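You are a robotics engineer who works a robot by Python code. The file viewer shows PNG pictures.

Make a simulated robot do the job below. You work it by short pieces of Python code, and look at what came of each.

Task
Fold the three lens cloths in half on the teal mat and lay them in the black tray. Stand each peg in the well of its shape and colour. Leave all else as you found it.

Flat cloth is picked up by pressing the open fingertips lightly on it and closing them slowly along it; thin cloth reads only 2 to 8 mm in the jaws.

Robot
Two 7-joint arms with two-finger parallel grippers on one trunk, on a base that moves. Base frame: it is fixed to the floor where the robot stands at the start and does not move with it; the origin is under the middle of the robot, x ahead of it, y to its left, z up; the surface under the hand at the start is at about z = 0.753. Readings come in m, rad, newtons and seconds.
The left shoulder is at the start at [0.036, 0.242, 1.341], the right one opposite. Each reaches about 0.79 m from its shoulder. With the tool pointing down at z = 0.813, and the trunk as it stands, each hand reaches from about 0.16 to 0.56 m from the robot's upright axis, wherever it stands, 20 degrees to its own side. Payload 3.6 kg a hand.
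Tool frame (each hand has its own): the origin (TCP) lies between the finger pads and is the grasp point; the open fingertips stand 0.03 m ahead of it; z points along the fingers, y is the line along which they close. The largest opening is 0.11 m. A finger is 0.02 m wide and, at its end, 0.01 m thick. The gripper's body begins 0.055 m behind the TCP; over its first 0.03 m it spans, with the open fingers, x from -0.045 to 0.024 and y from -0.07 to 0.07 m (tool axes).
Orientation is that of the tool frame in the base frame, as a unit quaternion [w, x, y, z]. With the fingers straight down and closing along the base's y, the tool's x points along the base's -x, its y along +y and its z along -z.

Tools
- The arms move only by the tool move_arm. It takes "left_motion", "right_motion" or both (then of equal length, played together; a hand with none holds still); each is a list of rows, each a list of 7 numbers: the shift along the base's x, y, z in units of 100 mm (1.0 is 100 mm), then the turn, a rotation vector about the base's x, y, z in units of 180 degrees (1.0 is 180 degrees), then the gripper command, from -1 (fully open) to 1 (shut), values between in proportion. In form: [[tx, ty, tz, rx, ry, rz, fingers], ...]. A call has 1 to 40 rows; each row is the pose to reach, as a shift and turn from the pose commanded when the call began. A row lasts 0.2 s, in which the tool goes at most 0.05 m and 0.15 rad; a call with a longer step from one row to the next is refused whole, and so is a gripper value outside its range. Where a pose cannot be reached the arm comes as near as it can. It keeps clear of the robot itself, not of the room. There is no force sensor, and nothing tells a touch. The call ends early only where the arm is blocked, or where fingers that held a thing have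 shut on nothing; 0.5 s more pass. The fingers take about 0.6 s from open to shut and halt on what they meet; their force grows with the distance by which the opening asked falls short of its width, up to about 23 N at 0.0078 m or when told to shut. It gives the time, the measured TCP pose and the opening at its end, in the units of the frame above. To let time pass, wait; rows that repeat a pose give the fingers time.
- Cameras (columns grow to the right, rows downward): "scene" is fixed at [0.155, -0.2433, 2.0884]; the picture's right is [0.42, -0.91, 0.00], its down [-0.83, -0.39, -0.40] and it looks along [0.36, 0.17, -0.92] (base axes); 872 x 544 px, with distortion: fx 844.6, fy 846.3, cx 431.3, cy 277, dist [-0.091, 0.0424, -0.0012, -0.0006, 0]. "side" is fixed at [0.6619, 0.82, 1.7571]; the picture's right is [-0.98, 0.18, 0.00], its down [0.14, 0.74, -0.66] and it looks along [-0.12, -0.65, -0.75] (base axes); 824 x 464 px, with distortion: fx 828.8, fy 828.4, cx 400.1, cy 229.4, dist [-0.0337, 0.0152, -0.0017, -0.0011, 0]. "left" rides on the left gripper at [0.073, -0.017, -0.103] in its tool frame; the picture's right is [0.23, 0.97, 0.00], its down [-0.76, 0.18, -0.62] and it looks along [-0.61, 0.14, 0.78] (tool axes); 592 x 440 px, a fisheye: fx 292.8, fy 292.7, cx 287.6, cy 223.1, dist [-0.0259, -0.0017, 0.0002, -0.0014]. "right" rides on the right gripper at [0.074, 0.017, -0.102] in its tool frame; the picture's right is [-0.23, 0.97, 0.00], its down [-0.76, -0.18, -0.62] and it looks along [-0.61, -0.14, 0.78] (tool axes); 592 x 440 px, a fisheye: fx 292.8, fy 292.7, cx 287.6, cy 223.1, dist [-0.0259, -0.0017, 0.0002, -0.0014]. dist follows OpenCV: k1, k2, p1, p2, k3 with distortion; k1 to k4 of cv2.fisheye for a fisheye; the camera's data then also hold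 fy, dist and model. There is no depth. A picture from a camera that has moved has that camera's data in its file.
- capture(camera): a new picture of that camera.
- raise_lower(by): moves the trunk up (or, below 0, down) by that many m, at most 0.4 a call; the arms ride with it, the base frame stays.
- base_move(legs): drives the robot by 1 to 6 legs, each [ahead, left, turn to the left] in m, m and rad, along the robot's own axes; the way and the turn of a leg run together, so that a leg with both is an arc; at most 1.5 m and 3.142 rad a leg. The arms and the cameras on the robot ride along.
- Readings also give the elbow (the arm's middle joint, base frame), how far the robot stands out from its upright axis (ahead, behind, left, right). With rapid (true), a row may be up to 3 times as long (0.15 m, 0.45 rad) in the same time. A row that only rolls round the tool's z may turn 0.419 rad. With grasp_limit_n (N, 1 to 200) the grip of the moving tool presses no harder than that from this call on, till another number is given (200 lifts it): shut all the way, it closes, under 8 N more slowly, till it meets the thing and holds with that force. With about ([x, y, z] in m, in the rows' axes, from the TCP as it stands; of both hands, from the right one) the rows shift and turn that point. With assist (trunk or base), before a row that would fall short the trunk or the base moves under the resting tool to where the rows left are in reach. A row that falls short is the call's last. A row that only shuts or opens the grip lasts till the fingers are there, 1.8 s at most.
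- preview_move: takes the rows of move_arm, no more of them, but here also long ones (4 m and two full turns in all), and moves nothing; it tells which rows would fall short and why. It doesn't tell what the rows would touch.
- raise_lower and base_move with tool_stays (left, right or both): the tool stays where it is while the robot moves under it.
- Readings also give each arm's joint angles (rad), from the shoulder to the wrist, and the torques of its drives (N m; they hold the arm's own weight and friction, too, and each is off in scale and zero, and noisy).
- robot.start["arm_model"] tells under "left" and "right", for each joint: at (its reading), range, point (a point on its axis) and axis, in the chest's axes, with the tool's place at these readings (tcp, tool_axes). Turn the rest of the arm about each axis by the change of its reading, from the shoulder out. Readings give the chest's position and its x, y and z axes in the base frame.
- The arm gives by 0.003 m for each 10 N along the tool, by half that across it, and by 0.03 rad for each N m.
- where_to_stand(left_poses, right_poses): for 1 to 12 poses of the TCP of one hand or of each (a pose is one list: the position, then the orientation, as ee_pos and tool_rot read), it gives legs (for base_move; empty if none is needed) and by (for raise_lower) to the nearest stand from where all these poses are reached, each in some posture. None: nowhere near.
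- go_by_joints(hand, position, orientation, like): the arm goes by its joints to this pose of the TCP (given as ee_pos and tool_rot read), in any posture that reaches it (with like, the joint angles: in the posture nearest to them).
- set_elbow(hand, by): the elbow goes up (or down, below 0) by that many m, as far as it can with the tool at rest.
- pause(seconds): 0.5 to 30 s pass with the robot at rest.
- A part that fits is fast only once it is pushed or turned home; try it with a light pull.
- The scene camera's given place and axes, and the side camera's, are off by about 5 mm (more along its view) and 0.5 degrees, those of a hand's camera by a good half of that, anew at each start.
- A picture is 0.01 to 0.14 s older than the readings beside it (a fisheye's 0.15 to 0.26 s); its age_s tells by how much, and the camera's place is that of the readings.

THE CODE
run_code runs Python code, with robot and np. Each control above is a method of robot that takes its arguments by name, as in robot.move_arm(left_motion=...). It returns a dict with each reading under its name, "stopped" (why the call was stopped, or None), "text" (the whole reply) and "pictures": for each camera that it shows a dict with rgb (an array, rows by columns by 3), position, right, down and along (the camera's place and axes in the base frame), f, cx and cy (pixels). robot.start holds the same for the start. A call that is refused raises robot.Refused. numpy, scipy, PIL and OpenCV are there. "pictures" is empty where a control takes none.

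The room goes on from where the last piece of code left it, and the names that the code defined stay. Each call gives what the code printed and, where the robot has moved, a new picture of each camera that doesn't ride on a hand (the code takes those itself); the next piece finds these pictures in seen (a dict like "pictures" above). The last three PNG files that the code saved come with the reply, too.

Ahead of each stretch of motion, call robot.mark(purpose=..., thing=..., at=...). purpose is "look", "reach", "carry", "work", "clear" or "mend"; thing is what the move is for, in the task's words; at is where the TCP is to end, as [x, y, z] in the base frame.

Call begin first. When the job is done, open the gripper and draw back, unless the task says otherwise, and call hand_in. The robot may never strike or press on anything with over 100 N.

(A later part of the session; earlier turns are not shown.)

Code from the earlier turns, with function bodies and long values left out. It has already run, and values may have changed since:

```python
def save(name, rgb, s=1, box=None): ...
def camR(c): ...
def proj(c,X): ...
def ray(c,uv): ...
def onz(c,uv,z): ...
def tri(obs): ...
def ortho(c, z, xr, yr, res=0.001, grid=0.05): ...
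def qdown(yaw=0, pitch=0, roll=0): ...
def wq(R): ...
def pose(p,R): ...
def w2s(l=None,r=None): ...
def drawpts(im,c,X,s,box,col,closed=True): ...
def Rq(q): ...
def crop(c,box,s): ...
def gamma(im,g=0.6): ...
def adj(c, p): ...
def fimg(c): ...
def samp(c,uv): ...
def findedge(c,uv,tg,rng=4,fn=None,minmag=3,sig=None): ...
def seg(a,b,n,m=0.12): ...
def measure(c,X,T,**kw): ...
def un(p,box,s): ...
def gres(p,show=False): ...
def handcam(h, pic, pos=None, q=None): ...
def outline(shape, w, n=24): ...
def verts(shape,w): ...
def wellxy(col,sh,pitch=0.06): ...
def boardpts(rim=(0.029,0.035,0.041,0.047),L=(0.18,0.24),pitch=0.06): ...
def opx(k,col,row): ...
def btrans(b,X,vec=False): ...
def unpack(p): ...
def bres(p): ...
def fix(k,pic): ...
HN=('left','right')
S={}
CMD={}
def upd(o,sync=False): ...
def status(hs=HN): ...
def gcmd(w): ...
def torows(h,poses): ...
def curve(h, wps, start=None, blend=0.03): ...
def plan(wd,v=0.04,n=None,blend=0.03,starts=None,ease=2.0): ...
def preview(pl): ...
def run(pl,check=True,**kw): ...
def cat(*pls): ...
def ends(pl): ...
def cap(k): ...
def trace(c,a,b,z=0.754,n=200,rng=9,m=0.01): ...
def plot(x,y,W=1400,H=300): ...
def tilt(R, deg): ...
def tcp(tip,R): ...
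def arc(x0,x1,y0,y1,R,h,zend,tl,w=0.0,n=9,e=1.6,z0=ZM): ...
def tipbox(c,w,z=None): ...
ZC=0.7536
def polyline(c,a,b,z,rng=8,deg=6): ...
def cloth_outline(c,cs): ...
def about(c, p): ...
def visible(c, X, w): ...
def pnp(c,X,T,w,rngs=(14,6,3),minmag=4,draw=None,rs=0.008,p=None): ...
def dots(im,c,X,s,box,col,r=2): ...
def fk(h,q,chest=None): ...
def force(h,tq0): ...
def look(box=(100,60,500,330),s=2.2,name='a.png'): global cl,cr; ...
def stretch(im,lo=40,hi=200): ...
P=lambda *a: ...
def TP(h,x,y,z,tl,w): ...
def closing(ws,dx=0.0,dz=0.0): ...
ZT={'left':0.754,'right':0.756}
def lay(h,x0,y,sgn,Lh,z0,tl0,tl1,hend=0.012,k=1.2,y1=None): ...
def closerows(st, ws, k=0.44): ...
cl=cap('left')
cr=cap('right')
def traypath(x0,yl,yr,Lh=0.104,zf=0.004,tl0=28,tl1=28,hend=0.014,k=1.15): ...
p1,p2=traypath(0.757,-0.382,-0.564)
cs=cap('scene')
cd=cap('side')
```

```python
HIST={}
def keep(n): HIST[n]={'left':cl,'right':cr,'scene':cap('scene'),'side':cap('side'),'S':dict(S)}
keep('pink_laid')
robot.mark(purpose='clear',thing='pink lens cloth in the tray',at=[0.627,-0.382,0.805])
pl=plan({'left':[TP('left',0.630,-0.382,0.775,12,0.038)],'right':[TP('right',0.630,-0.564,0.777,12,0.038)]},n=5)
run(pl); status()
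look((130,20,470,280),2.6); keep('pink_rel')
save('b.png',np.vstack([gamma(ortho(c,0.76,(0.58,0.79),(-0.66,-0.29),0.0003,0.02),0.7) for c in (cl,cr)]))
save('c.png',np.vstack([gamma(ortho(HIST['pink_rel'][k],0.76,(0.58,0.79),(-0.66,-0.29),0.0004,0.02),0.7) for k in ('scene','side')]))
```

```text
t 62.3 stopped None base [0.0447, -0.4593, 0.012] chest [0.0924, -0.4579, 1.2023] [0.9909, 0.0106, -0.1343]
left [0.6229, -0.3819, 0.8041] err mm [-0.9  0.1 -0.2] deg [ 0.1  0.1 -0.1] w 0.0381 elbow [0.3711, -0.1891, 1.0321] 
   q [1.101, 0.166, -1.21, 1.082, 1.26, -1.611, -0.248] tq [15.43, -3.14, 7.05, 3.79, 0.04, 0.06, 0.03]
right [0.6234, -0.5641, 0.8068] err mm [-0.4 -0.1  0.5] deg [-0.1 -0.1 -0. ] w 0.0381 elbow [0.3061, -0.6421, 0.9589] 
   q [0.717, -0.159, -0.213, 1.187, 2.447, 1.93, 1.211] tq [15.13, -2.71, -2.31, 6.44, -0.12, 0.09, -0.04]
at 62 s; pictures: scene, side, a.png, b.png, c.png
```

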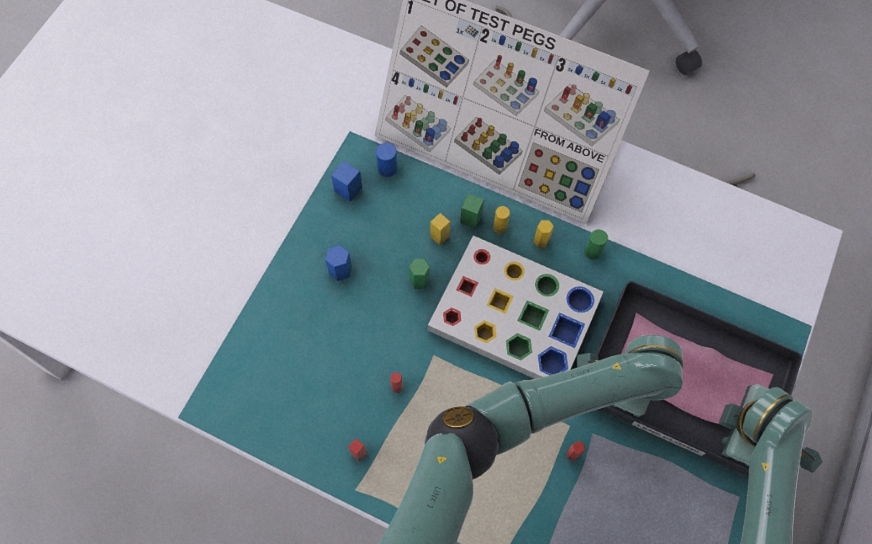

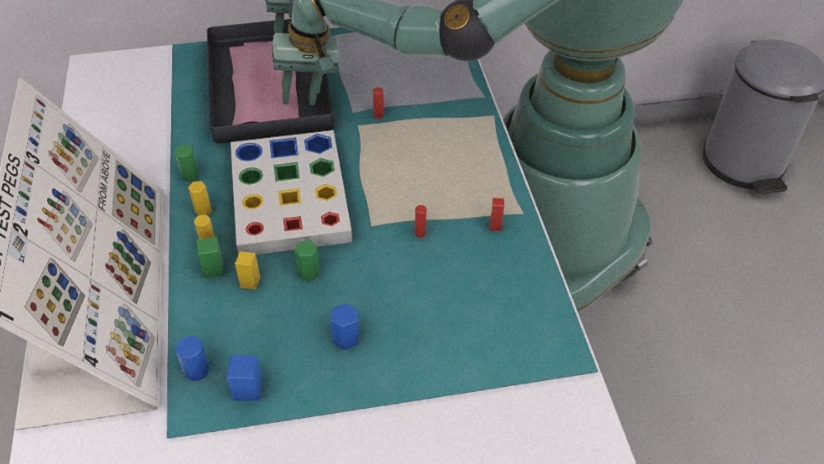

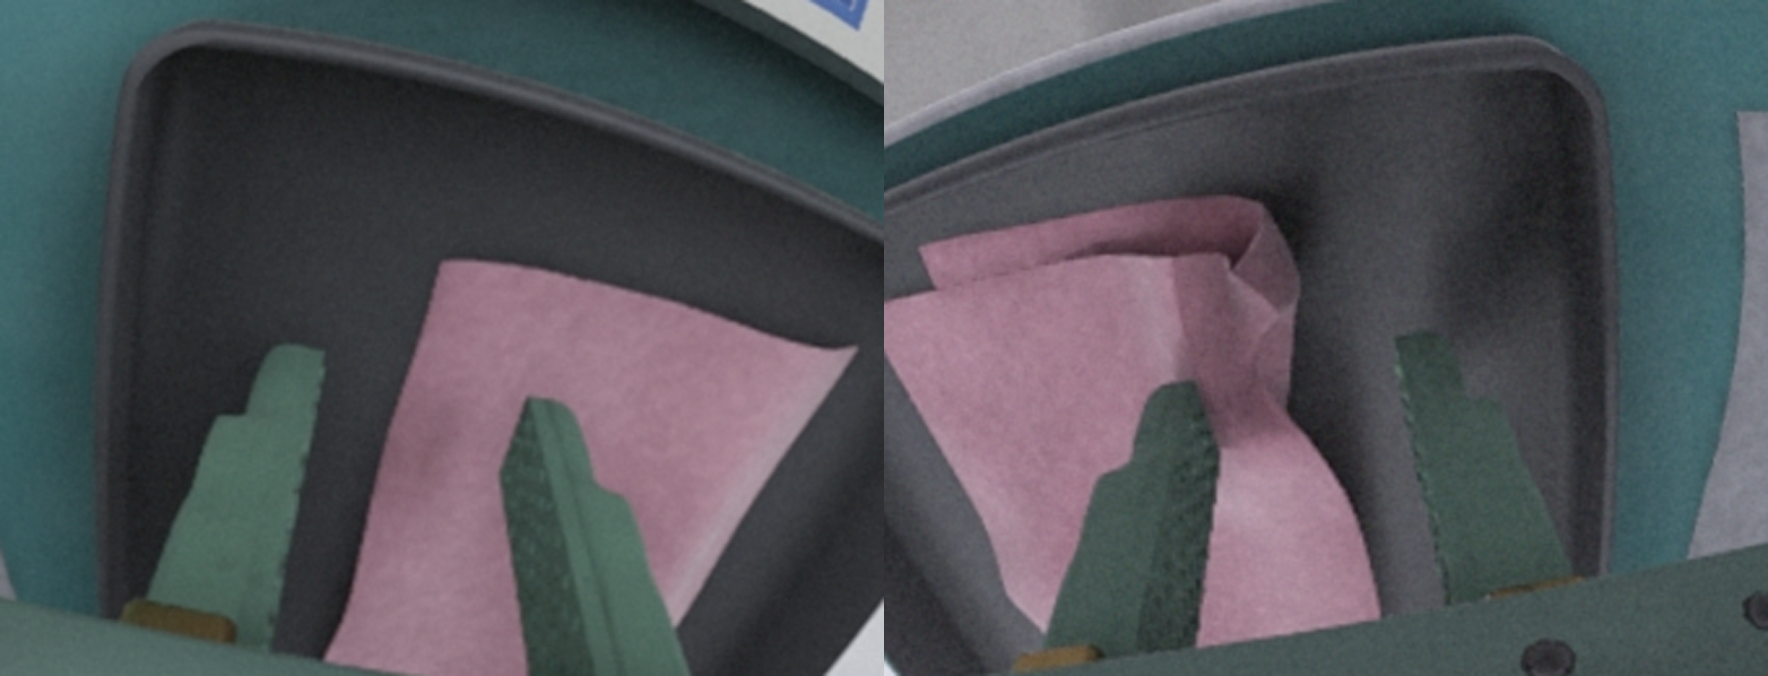

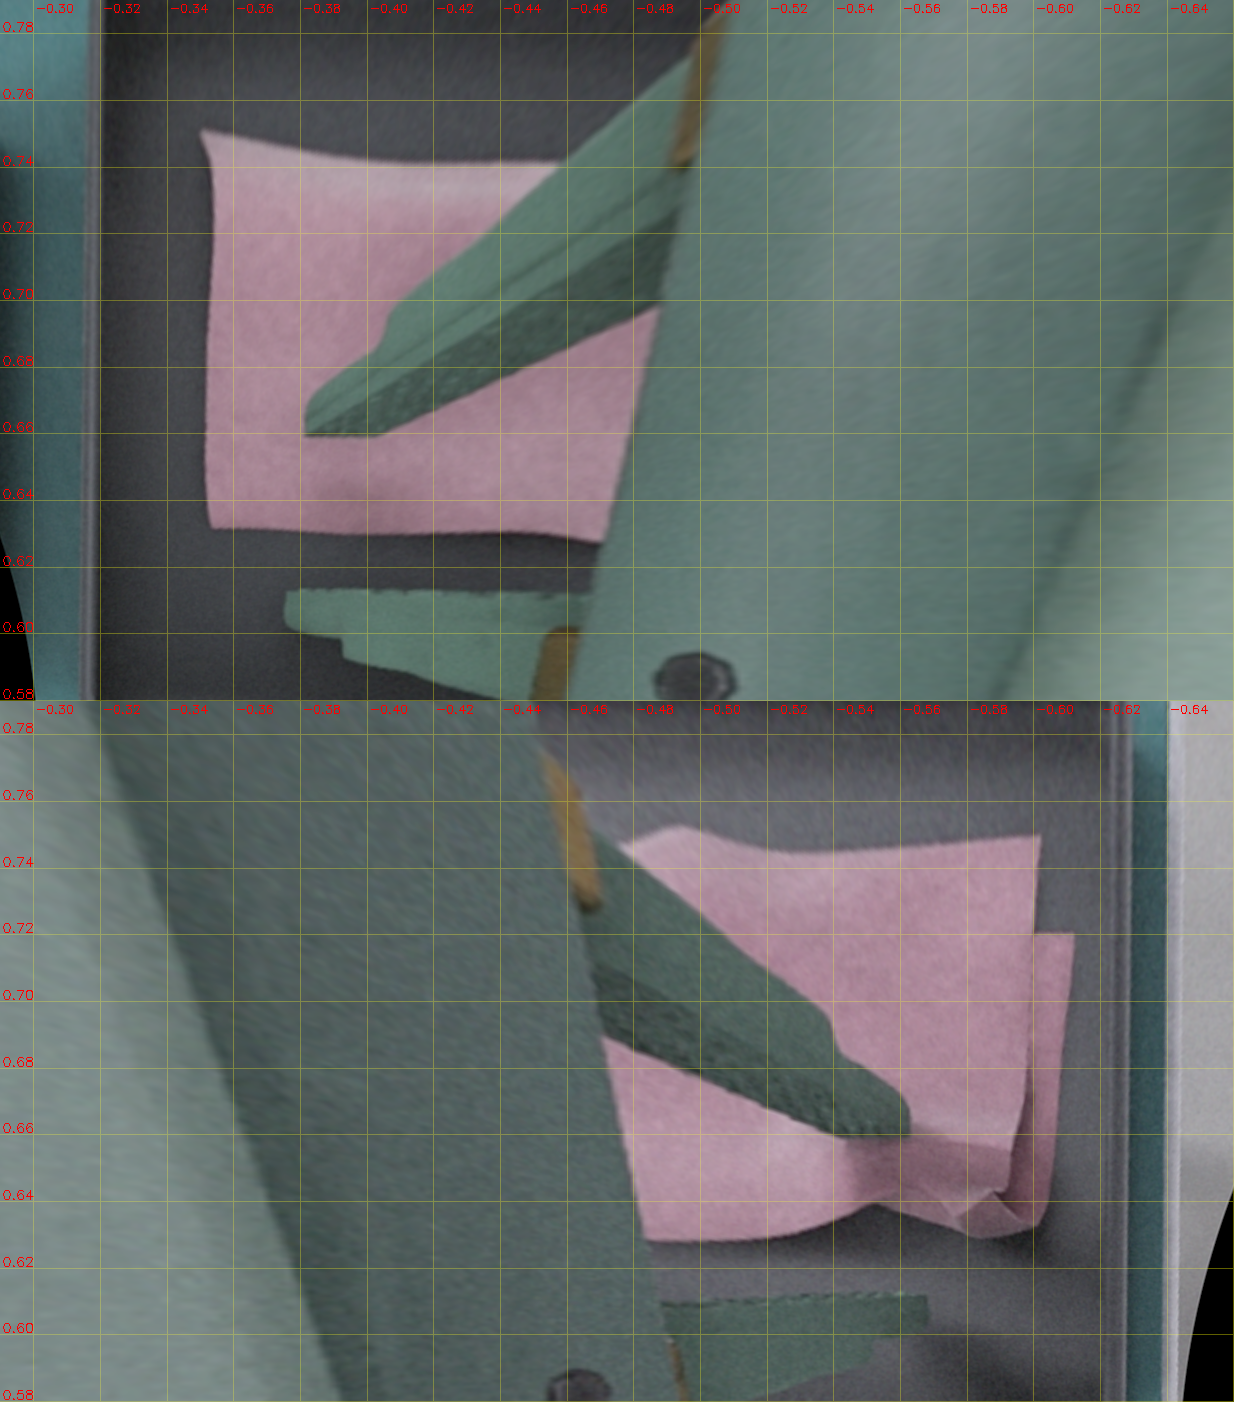

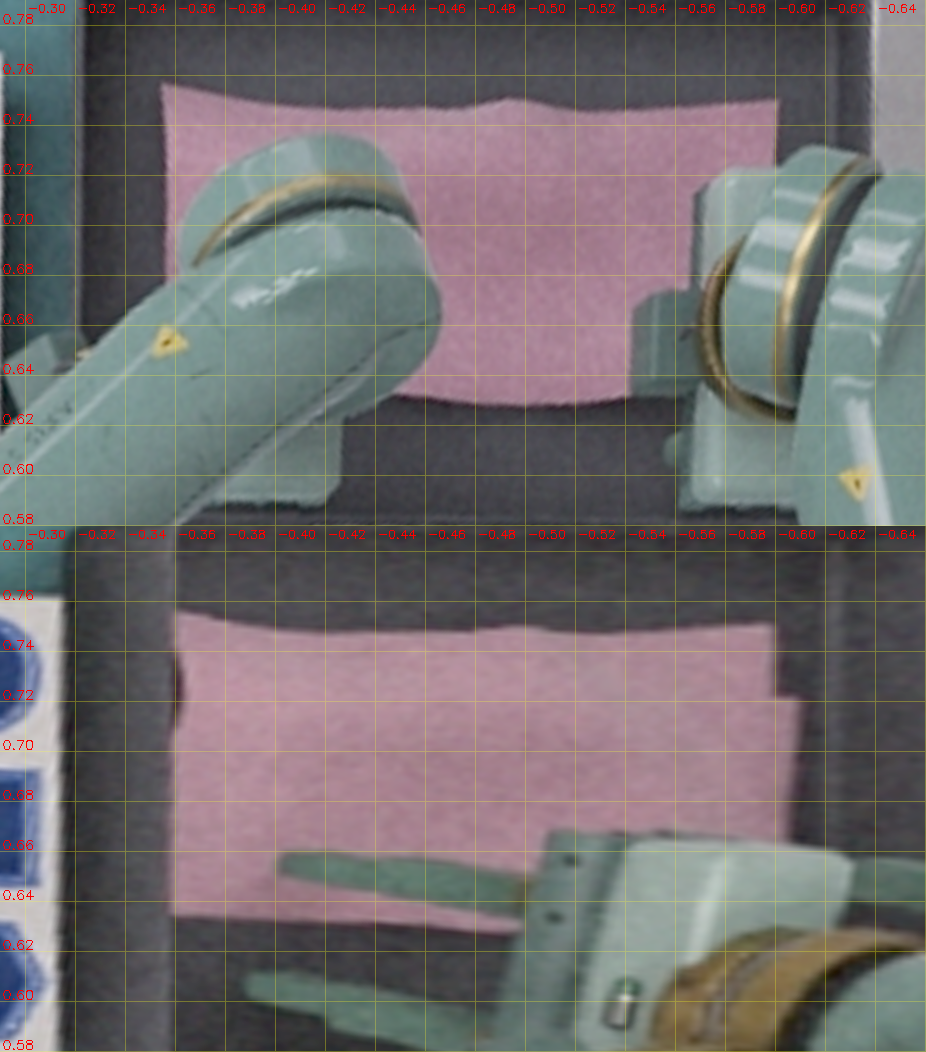

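```python
robot.mark(purpose='mend',thing='pink lens cloth in the tray, uneven halves',at=[0.64,-0.382,0.785])
upd(robot.raise_lower(by=-0.07,tool_stays='both'),True); status(); print(S['stands out'])
TQ={h:np.array(S[h+'_joint torques']) for h in HN}
pl=plan({'left':[TP('left',0.640,-0.384,0.776,0,0.040),TP('left',0.640,-0.384,0.7545,0,0.040)],'right':[TP('right',0.636,-0.566,0.784,0,0.048),TP('right',0.636,-0.566,0.7565,0,0.048)]},v=0.012,blend=0.004)
print(len(pl['left']))
run(pl); status()
for h in HN: print(h,np.round(force(h,TQ[h]),1))
look((130,20,470,280),2.6)
```

```text
t 63.7 stopped None base [0.0447, -0.4593, 0.012] chest [0.1167, -0.4576, 1.134] [0.9797, 0.0105, -0.2003]
left [0.624, -0.3822, 0.8045] err mm [0. 0. 0.] deg [0. 0. 0.] w 0.0381 elbow [0.4001, -0.158, 0.9778] 
   q [1.218, 0.262, -1.176, 1.379, 1.429, -1.885, -0.007] tq [15.19, -2.78, 8.26, 3.85, -0.06, 0.02, 0.08]
right [0.6244, -0.5642, 0.8069] err mm [0. 0. 0.] deg [0. 0. 0.] w 0.0381 elbow [0.3349, -0.67, 0.8889] 
   q [0.799, -0.054, -0.361, 1.466, 2.361, 2.339, 1.093] tq [13.95, -1.46, -0.94, 6.65, -0.08, 0.01, -0.1]
[0.62, 0.3, 0.37, 0.3]
10
t 66.5 stopped None base [0.0446, -0.4593, 0.012] chest [0.1146, -0.4578, 1.1332] [0.9799, 0.0105, -0.199]
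left [0.639, -0.3844, 0.788] err mm [-1.  -0.4  3.5] deg [-0.1 -0.4 -0.2] w 0.0409 elbow [0.4129, -0.203, 0.991] 
   q [1.274, 0.115, -1.138, 1.0, 1.581, -1.923, -0.192] tq [12.76, -1.15, 4.74, 3.08, 0.23, -0.11, 0.11]
right [0.6352, -0.5654, 0.7905] err mm [-0.8  0.6  4. ] deg [-0.2 -0.5  0. ] w 0.048 elbow [0.368, -0.6599, 0.9198] 
   q [0.948, -0.089, -0.325, 1.145, 2.396, 2.389, 1.026] tq [11.91, 0.1, -1.05, 2.87, 0.1, 0.34, -0.1]
left [ 3.6 -2.8  3.6]
right [-0.8  1.4  6.7]
at 66 s; pictures: scene, side, a.png
```

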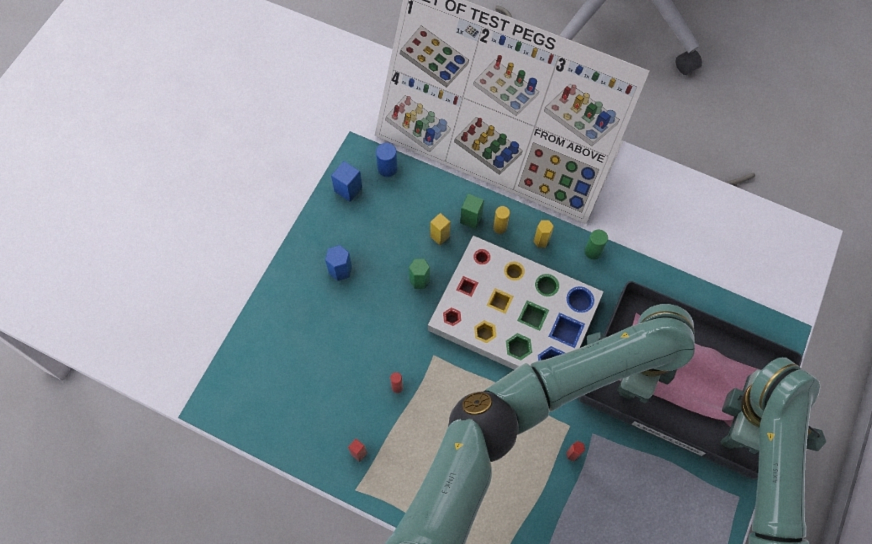

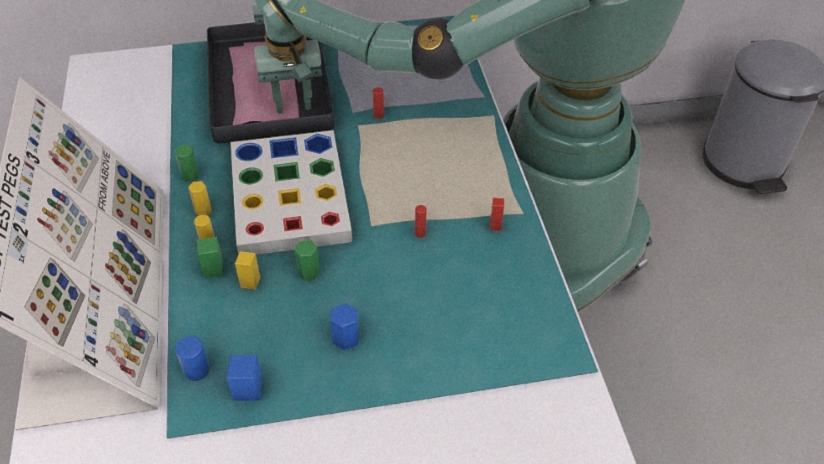

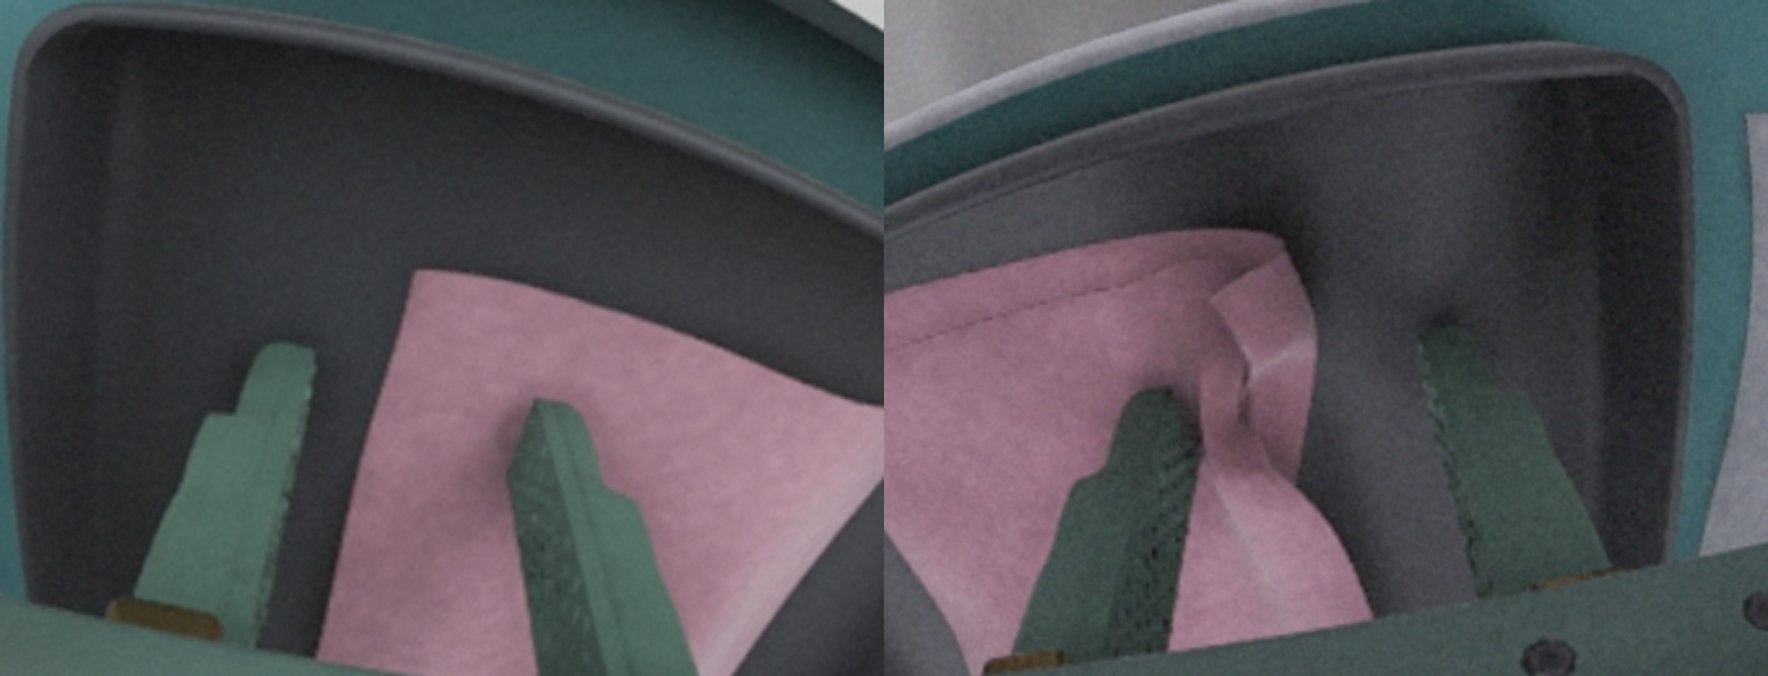

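```python
def closerows2(st,dx,n=10):
    pl={}
    for h,(p,R,w0) in st.items():
        ws=list(np.linspace(w0,0.008,n+1)[1:])+[0.0,0.0]
        us=[min(1,(w0-w)/(w0-0.002)) for w in ws]; d=dx[h]
        pl[h]=[(p+np.array([d*u,0,0.0001*i]),R,float(w)) for i,(u,w) in enumerate(zip(us,ws))]
    return pl
run(closerows2({h:CMD[h] for h in HN},{'left':0.018,'right':0.003},9)); status()
look((130,20,470,280),2.6,'b.png')
if min(S['left_gripper_width'],S['right_gripper_width'])>0.001:
    pl=plan({'left':[TP('left',0.664,-0.383,0.785,3,0),TP('left',0.72,-0.382,0.85,15,0),TP('left',0.757,-0.382,0.895,22,0)],'right':[TP('right',0.652,-0.565,0.787,3,0),TP('right',0.72,-0.565,0.852,15,0),TP('right',0.757,-0.565,0.897,22,0)]},v=0.024,blend=0.02)
    run(pl); status()
    look((100,0,500,300),2.2); keep('pink_hang2')
    save('c.png',np.hstack([gamma(crop(HIST['pink_hang2']['side'],(170,0,340,150),5),0.7),gamma(crop(HIST['pink_hang2']['scene'],(620,270,830,420),5),0.7)]))
```

```text
t 69.4 stopped None base [0.0447, -0.4593, 0.012] chest [0.115, -0.4576, 1.1329] [0.9798, 0.0105, -0.1995]
left [0.6566, -0.3847, 0.7882] err mm [-1.4 -0.7  2.7] deg [-0.1 -0.2 -0.2] w 0.0 elbow [0.418, -0.221, 1.0] 
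   q [1.309, 0.058, -1.122, 0.853, 1.555, -1.878, -0.291] tq [13.71, -1.24, 4.58, 2.66, -0.04, -0.1, 0.05]
right [0.6386, -0.5653, 0.7914] err mm [-0.4  0.7  3.9] deg [ 0.4 -0.2  0.2] w 0.0025 elbow [0.3699, -0.6589, 0.9231] 
   q [0.96, -0.094, -0.309, 1.124, 2.403, 2.379, 1.021] tq [11.98, 0.3, -1.4, 3.28, -0.4, 0.02, -0.06]
at 69 s; pictures: scene, side, b.png
```

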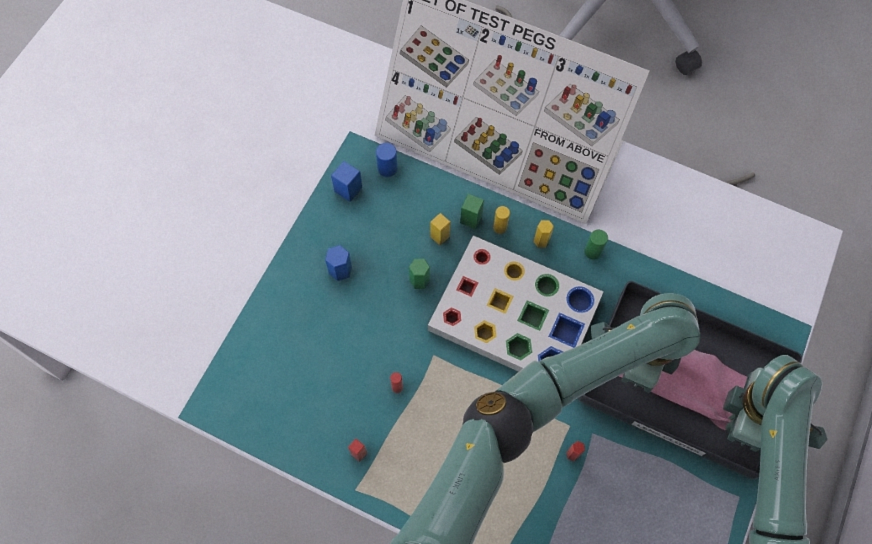

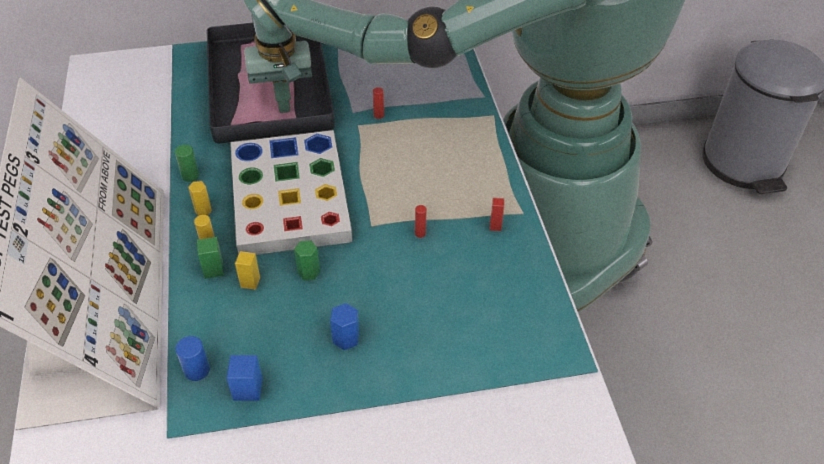

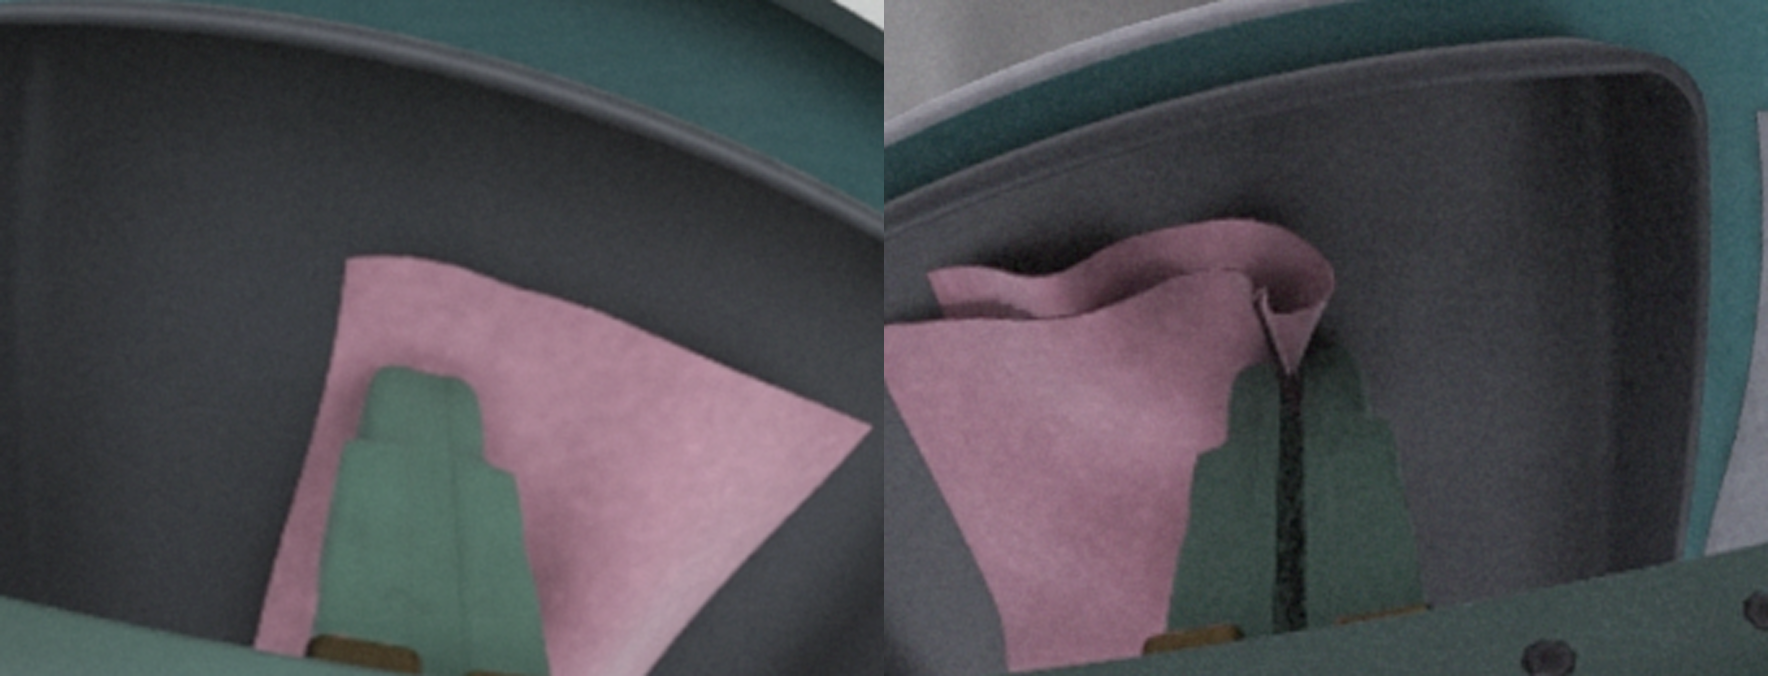

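```python
L=lambda x,z,w,tl=1.0: TP('left',x,-0.384,z,tl,w)
rows=[L(0.657,0.765,0.0,0),L(0.653,0.770,0.03,0.5),L(0.646,0.771,0.042),L(0.6455,0.768,0.042),L(0.6455,0.762,0.042),L(0.6455,0.754,0.042),
      L(0.6452,0.7539,0.038),L(0.645,0.7538,0.034),L(0.6447,0.7537,0.030),L(0.6445,0.7536,0.026),L(0.645,0.7535,0.022)]
run({'left':rows}); status(['left'])
look((130,20,470,280),2.6)
```

```text
t 72.9 stopped None base [0.0446, -0.4593, 0.012] chest [0.1147, -0.4577, 1.133] [0.9799, 0.0106, -0.1992]
left [0.6438, -0.3845, 0.7879] err mm [-0.7 -0.5  4.4] deg [ 0.1 -0.4  0. ] w 0.0223 elbow [0.413, -0.2051, 0.9909] 
   q [1.274, 0.11, -1.131, 0.99, 1.553, -1.906, -0.204] tq [11.66, -1.41, 3.78, 1.92, 0.24, -0.24, 0.04]
at 73 s; pictures: scene, side, a.png
```

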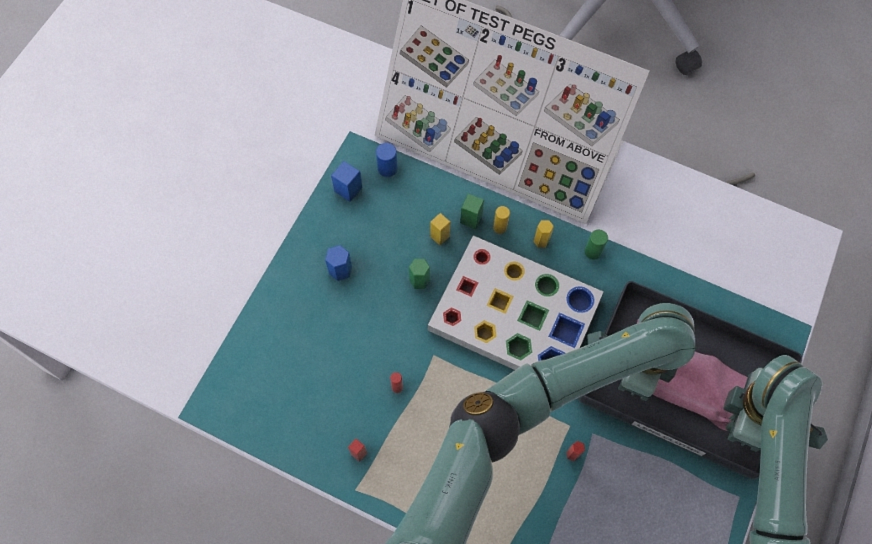

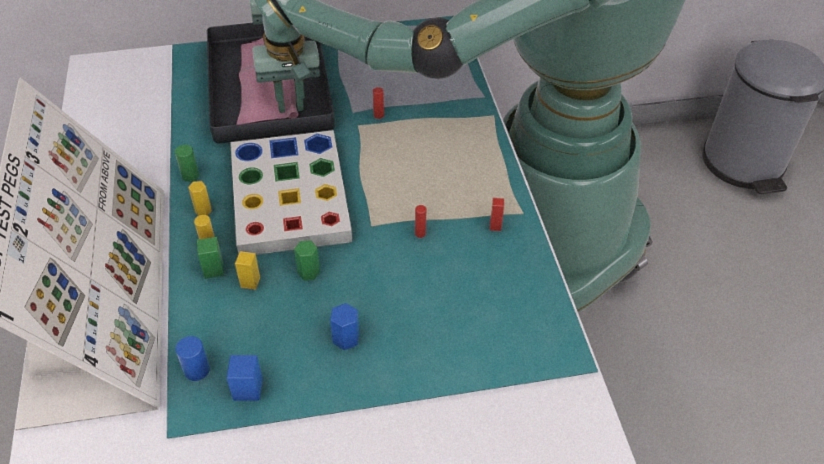

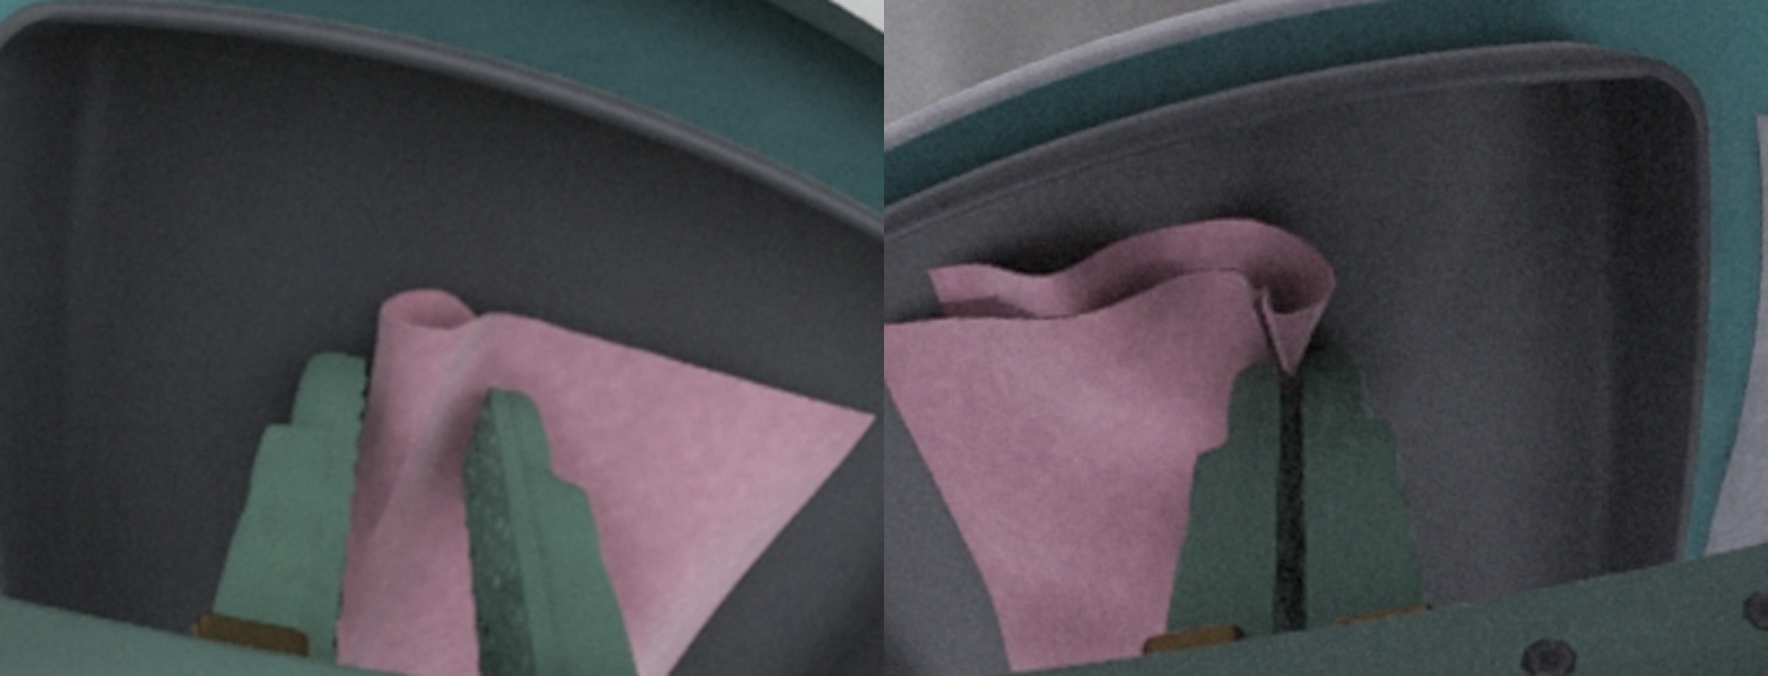

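```python
rows=[L(0.648,0.754,0.018),L(0.650,0.7543,0.014),L(0.6525,0.7546,0.009),L(0.655,0.755,0.0),L(0.655,0.7555,0.0)]
run({'left':rows}); status(['left'])
look((130,20,470,280),2.6,'b.png')
if min(S['left_gripper_width'],S['right_gripper_width'])>0.001:
    pl=plan({'left':[TP('left',0.664,-0.383,0.785,3,0),TP('left',0.72,-0.382,0.85,12,0),TP('left',0.757,-0.381,0.895,20,0)],'right':[TP('right',0.652,-0.565,0.787,3,0),TP('right',0.72,-0.565,0.852,12,0),TP('right',0.757,-0.565,0.897,20,0)]},v=0.024,blend=0.02)
    run(pl); status()
    look((100,0,500,300),2.2); keep('pink_hang2')
    save('c.png',np.hstack([gamma(crop(HIST['pink_hang2']['side'],(170,0,340,150),5),0.7),gamma(crop(HIST['pink_hang2']['scene'],(620,270,830,420),5),0.7)]))
```

```text
t 74.2 stopped None base [0.0447, -0.4593, 0.012] chest [0.1149, -0.4579, 1.1329] [0.9798, 0.0105, -0.1995]
left [0.653, -0.3856, 0.7882] err mm [-1.5 -1.6  2.7] deg [-0.1  0.1 -0.2] w 0.0025 elbow [0.416, -0.216, 0.997] 
   q [1.295, 0.073, -1.122, 0.901, 1.546, -1.887, -0.262] tq [15.01, -0.13, 5.56, 2.13, -0.33, -0.56, 0.06]
t 76.6 stopped None base [0.0447, -0.4593, 0.012] chest [0.1166, -0.4577, 1.1322] [0.9794, 0.0105, -0.2016]
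left [0.7469, -0.381, 0.923] err mm [ 0.2  0.  -0.2] deg [-0.   0.5  0. ] w 0.0022 elbow [0.4399, -0.227, 1.0678] 
   q [1.532, 0.035, -1.065, 0.81, 1.389, -1.772, -0.375] tq [17.53, 0.43, 5.72, 3.41, -0.42, -0.3, 0.16]
right [0.7461, -0.5646, 0.9248] err mm [-0.6  0.4 -0.4] deg [0.1 0.  0. ] w 0.0025 elbow [0.4192, -0.6367, 1.004] 
   q [1.262, -0.176, -0.168, 0.958, 2.412, 2.082, 1.114] tq [19.53, 0.67, -1.8, 6.3, -0.61, -0.18, -0.05]
at 77 s; pictures: scene, side, b.png, a.png, c.png
```

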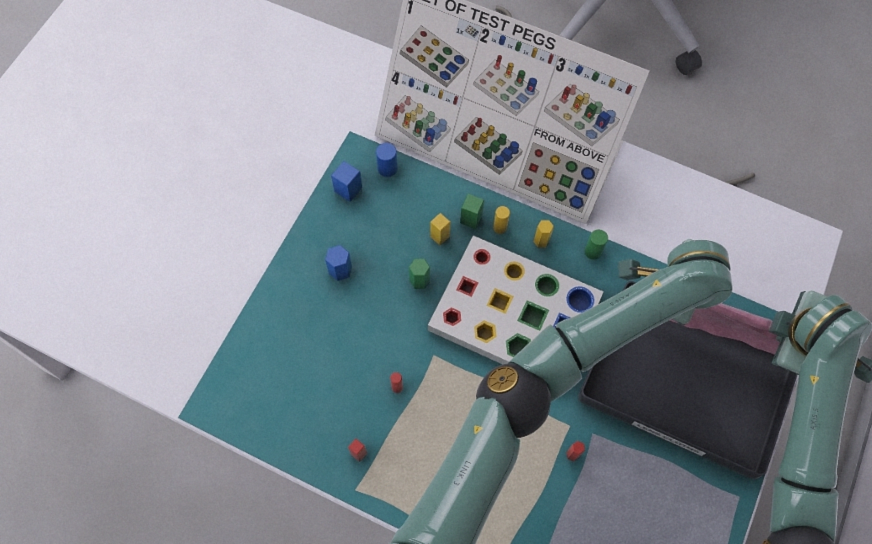

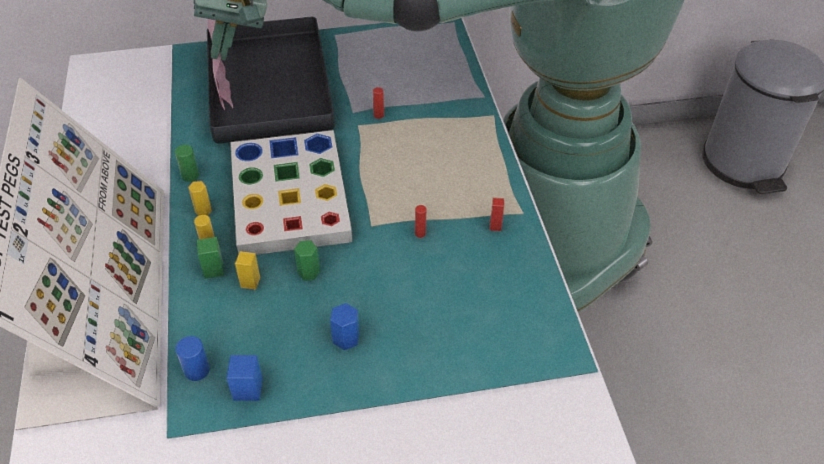

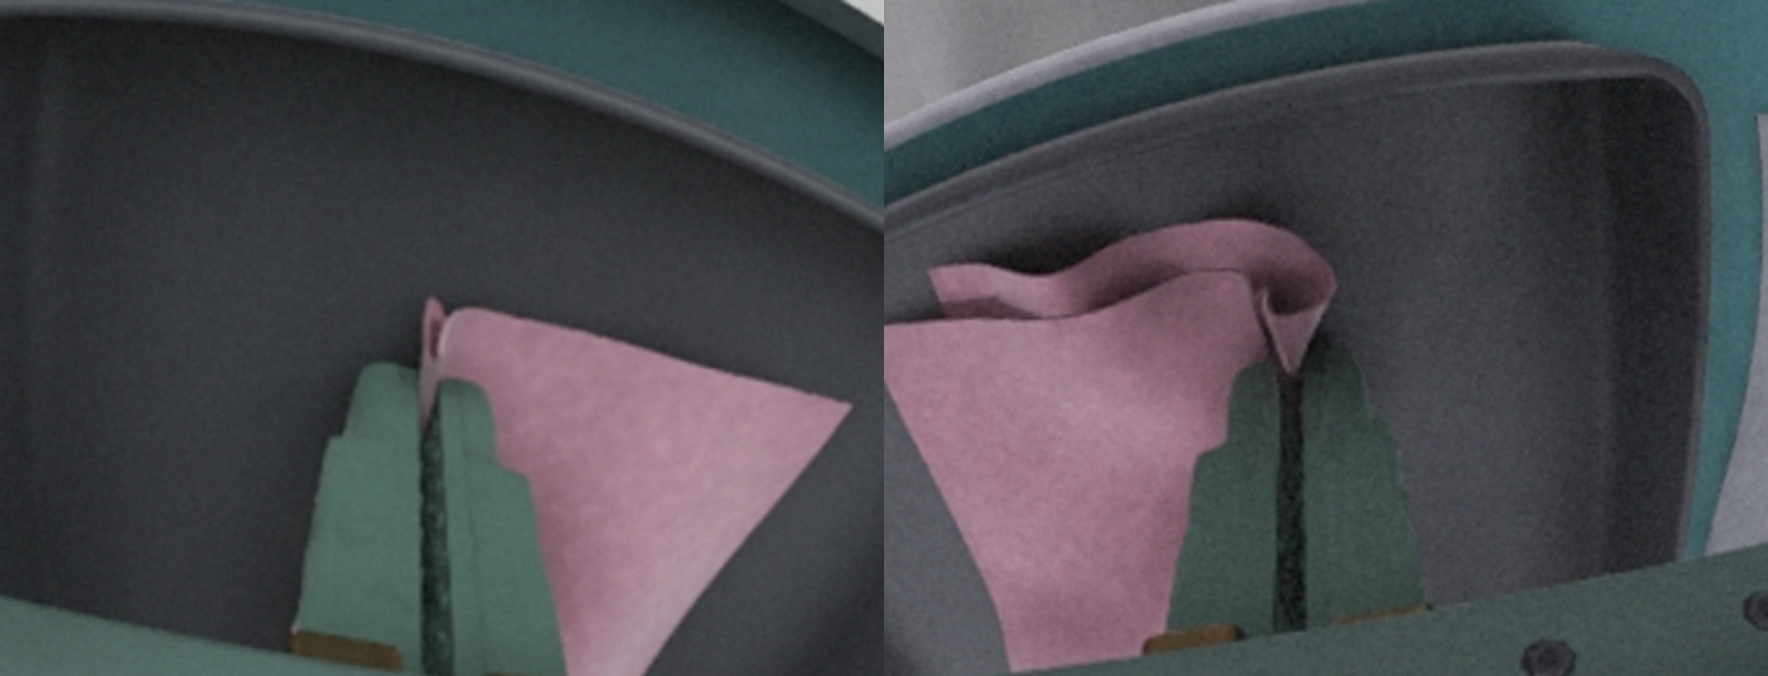

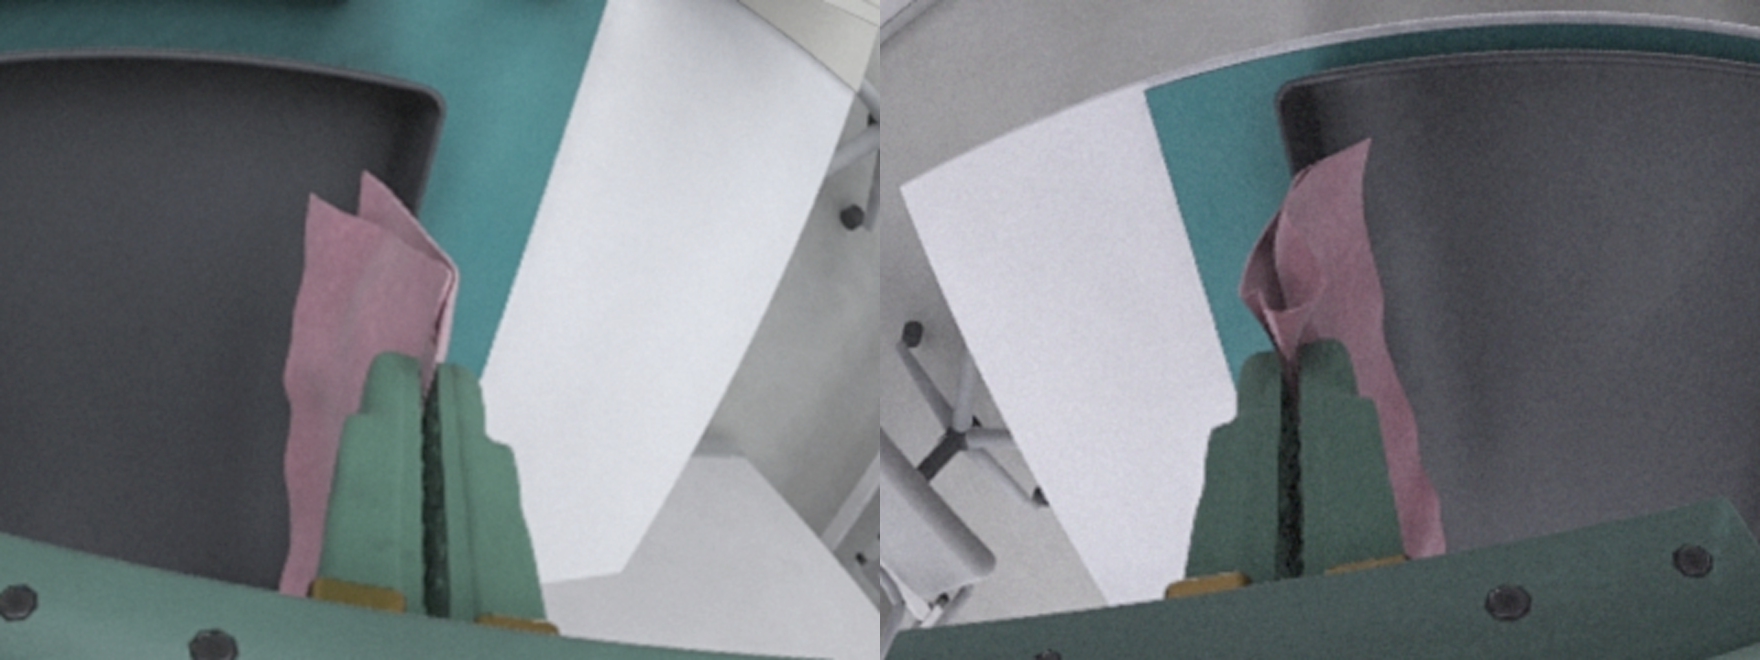

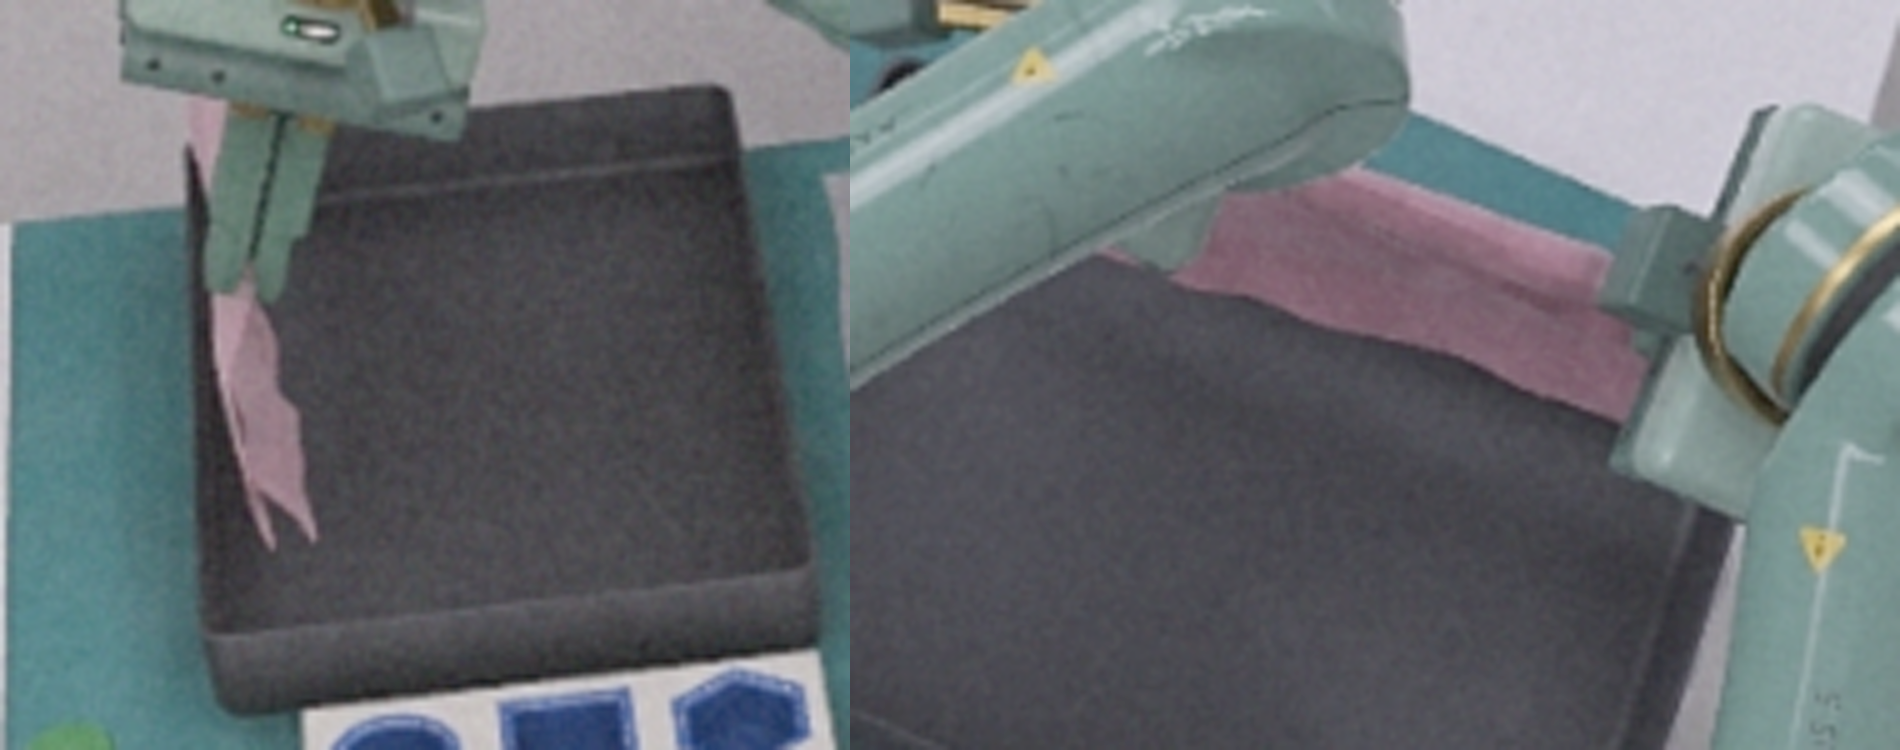

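```python
H=HIST['pink_hang2']
print(tri([(H['side'],un((274,549),(170,0),5)),(cl,un((366,171),(100,0),2.2))]))
print(tri([(H['side'],un((314,543),(170,0),5)),(cl,un((311,193),(100,0),2.2))]))
def tri_curve(c1,uv,c2,pts):
    # point uv in c1 against a polyline in c2
    pts=np.array(pts); best=None
    for i in range(len(pts)-1):
        for t in np.linspace(0,1,30):
            X,e=tri([(c1,uv),(c2,pts[i]*(1-t)+pts[i+1]*t)]); d=np.abs(np.array(e)).sum()
            if best is None or d<best[0]: best=(d,X)
    return np.round(best[1],4),round(best[0],1)
edge=[un((a-850,b),(620,270),5) for a,b in [(1100,255),(1190,287),(1250,297),(1320,322),(1455,350),(1540,395),(1620,420)]]
for p in [(285,380),(285,460),(282,580)]: print(tri_curve(cl,un(p,(100,0),2.2),H['scene'],edge))
for p in [(1385,330),(1417,440),(1440,505)]: print(tri_curve(cr,un((p[0]-880,p[1]),(100,0),2.2),H['scene'],edge))
print([np.round(onz(cr,un((1369-880,138),(100,0),2.2),z),3) for z in (0.78,0.79,0.80,0.81)])
```

```text
(array([ 0.76260954, -0.34764618,  0.80702585]), [array([-0., -0.]), array([-0., -0.])])
(array([ 0.74885642, -0.3596606 ,  0.79759771]), [array([0.3, 0.1]), array([0.7, 0.2])])
(array([ 0.7495, -0.4326,  0.8003]), np.float64(0.1))
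(array([ 0.7525, -0.4666,  0.8065]), np.float64(0.0))
(array([ 0.7521, -0.5157,  0.8276]), np.float64(0.0))
(array([ 0.76  , -0.535 ,  0.8098]), np.float64(0.1))
(array([ 0.7595, -0.4717,  0.7917]), np.float64(0.0))
(array([ 0.7447, -0.4622,  0.823 ]), np.float64(0.0))
[array([ 0.761, -0.602,  0.78 ]), array([ 0.758, -0.604,  0.79 ]), array([ 0.755, -0.605,  0.8  ]), array([ 0.752, -0.607,  0.81 ])]
at 77 s; pictures: none, as the robot has not moved
```

```python
def lay2(h,x0,y,sgn,Lh,z0,tl0,tl1,span=0.13,hend=0.013):
    prof=[(0,Lh+0.006),(0.19,Lh-0.007),(0.42,Lh*0.70),(0.69,Lh*0.41),(1,hend)]
    return [TP(h,x0+sgn*span*u,y,z0+hh,tl0+(tl1-tl0)*u,0.0) for u,hh in prof]
pl=plan({'left':lay2('left',0.770,-0.381,-1,0.097,0.758,20,20),'right':lay2('right',0.770,-0.565,-1,0.097,0.7605,20,20)},v=0.015,blend=0.008)
print(len(pl['left']))
run(pl); status()
look((100,20,500,300),2.2); keep('pink_laid2')
save('b.png',np.vstack([gamma(ortho(c,0.76,(0.58,0.79),(-0.66,-0.29),0.0003,0.02),0.7) for c in (cl,cr)]))
```

```text
15
t 80.4 stopped None base [0.0447, -0.4593, 0.012] chest [0.1169, -0.4579, 1.1313] [0.9793, 0.0105, -0.2022]
left [0.6293, -0.3816, 0.7987] err mm [-0.4 -0.6 -0.5] deg [ 0.1 -0.1 -0.1] w 0.0022 elbow [0.3952, -0.146, 0.971] 
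   q [1.204, 0.304, -1.229, 1.466, 1.26, -1.77, 0.016] tq [14.33, -0.03, 8.96, 3.31, -0.34, -0.57, 0.07]
right [0.6289, -0.5647, 0.8009] err mm [-0.8  0.3 -0.8] deg [0.1 0.1 0.1] w 0.0025 elbow [0.312, -0.6588, 0.8708] 
   q [0.71, -0.094, -0.312, 1.55, 2.354, 2.149, 1.15] tq [13.81, -0.35, -1.16, 6.25, -0.51, -0.1, -0.12]
at 81 s; pictures: scene, side, a.png, b.png
```

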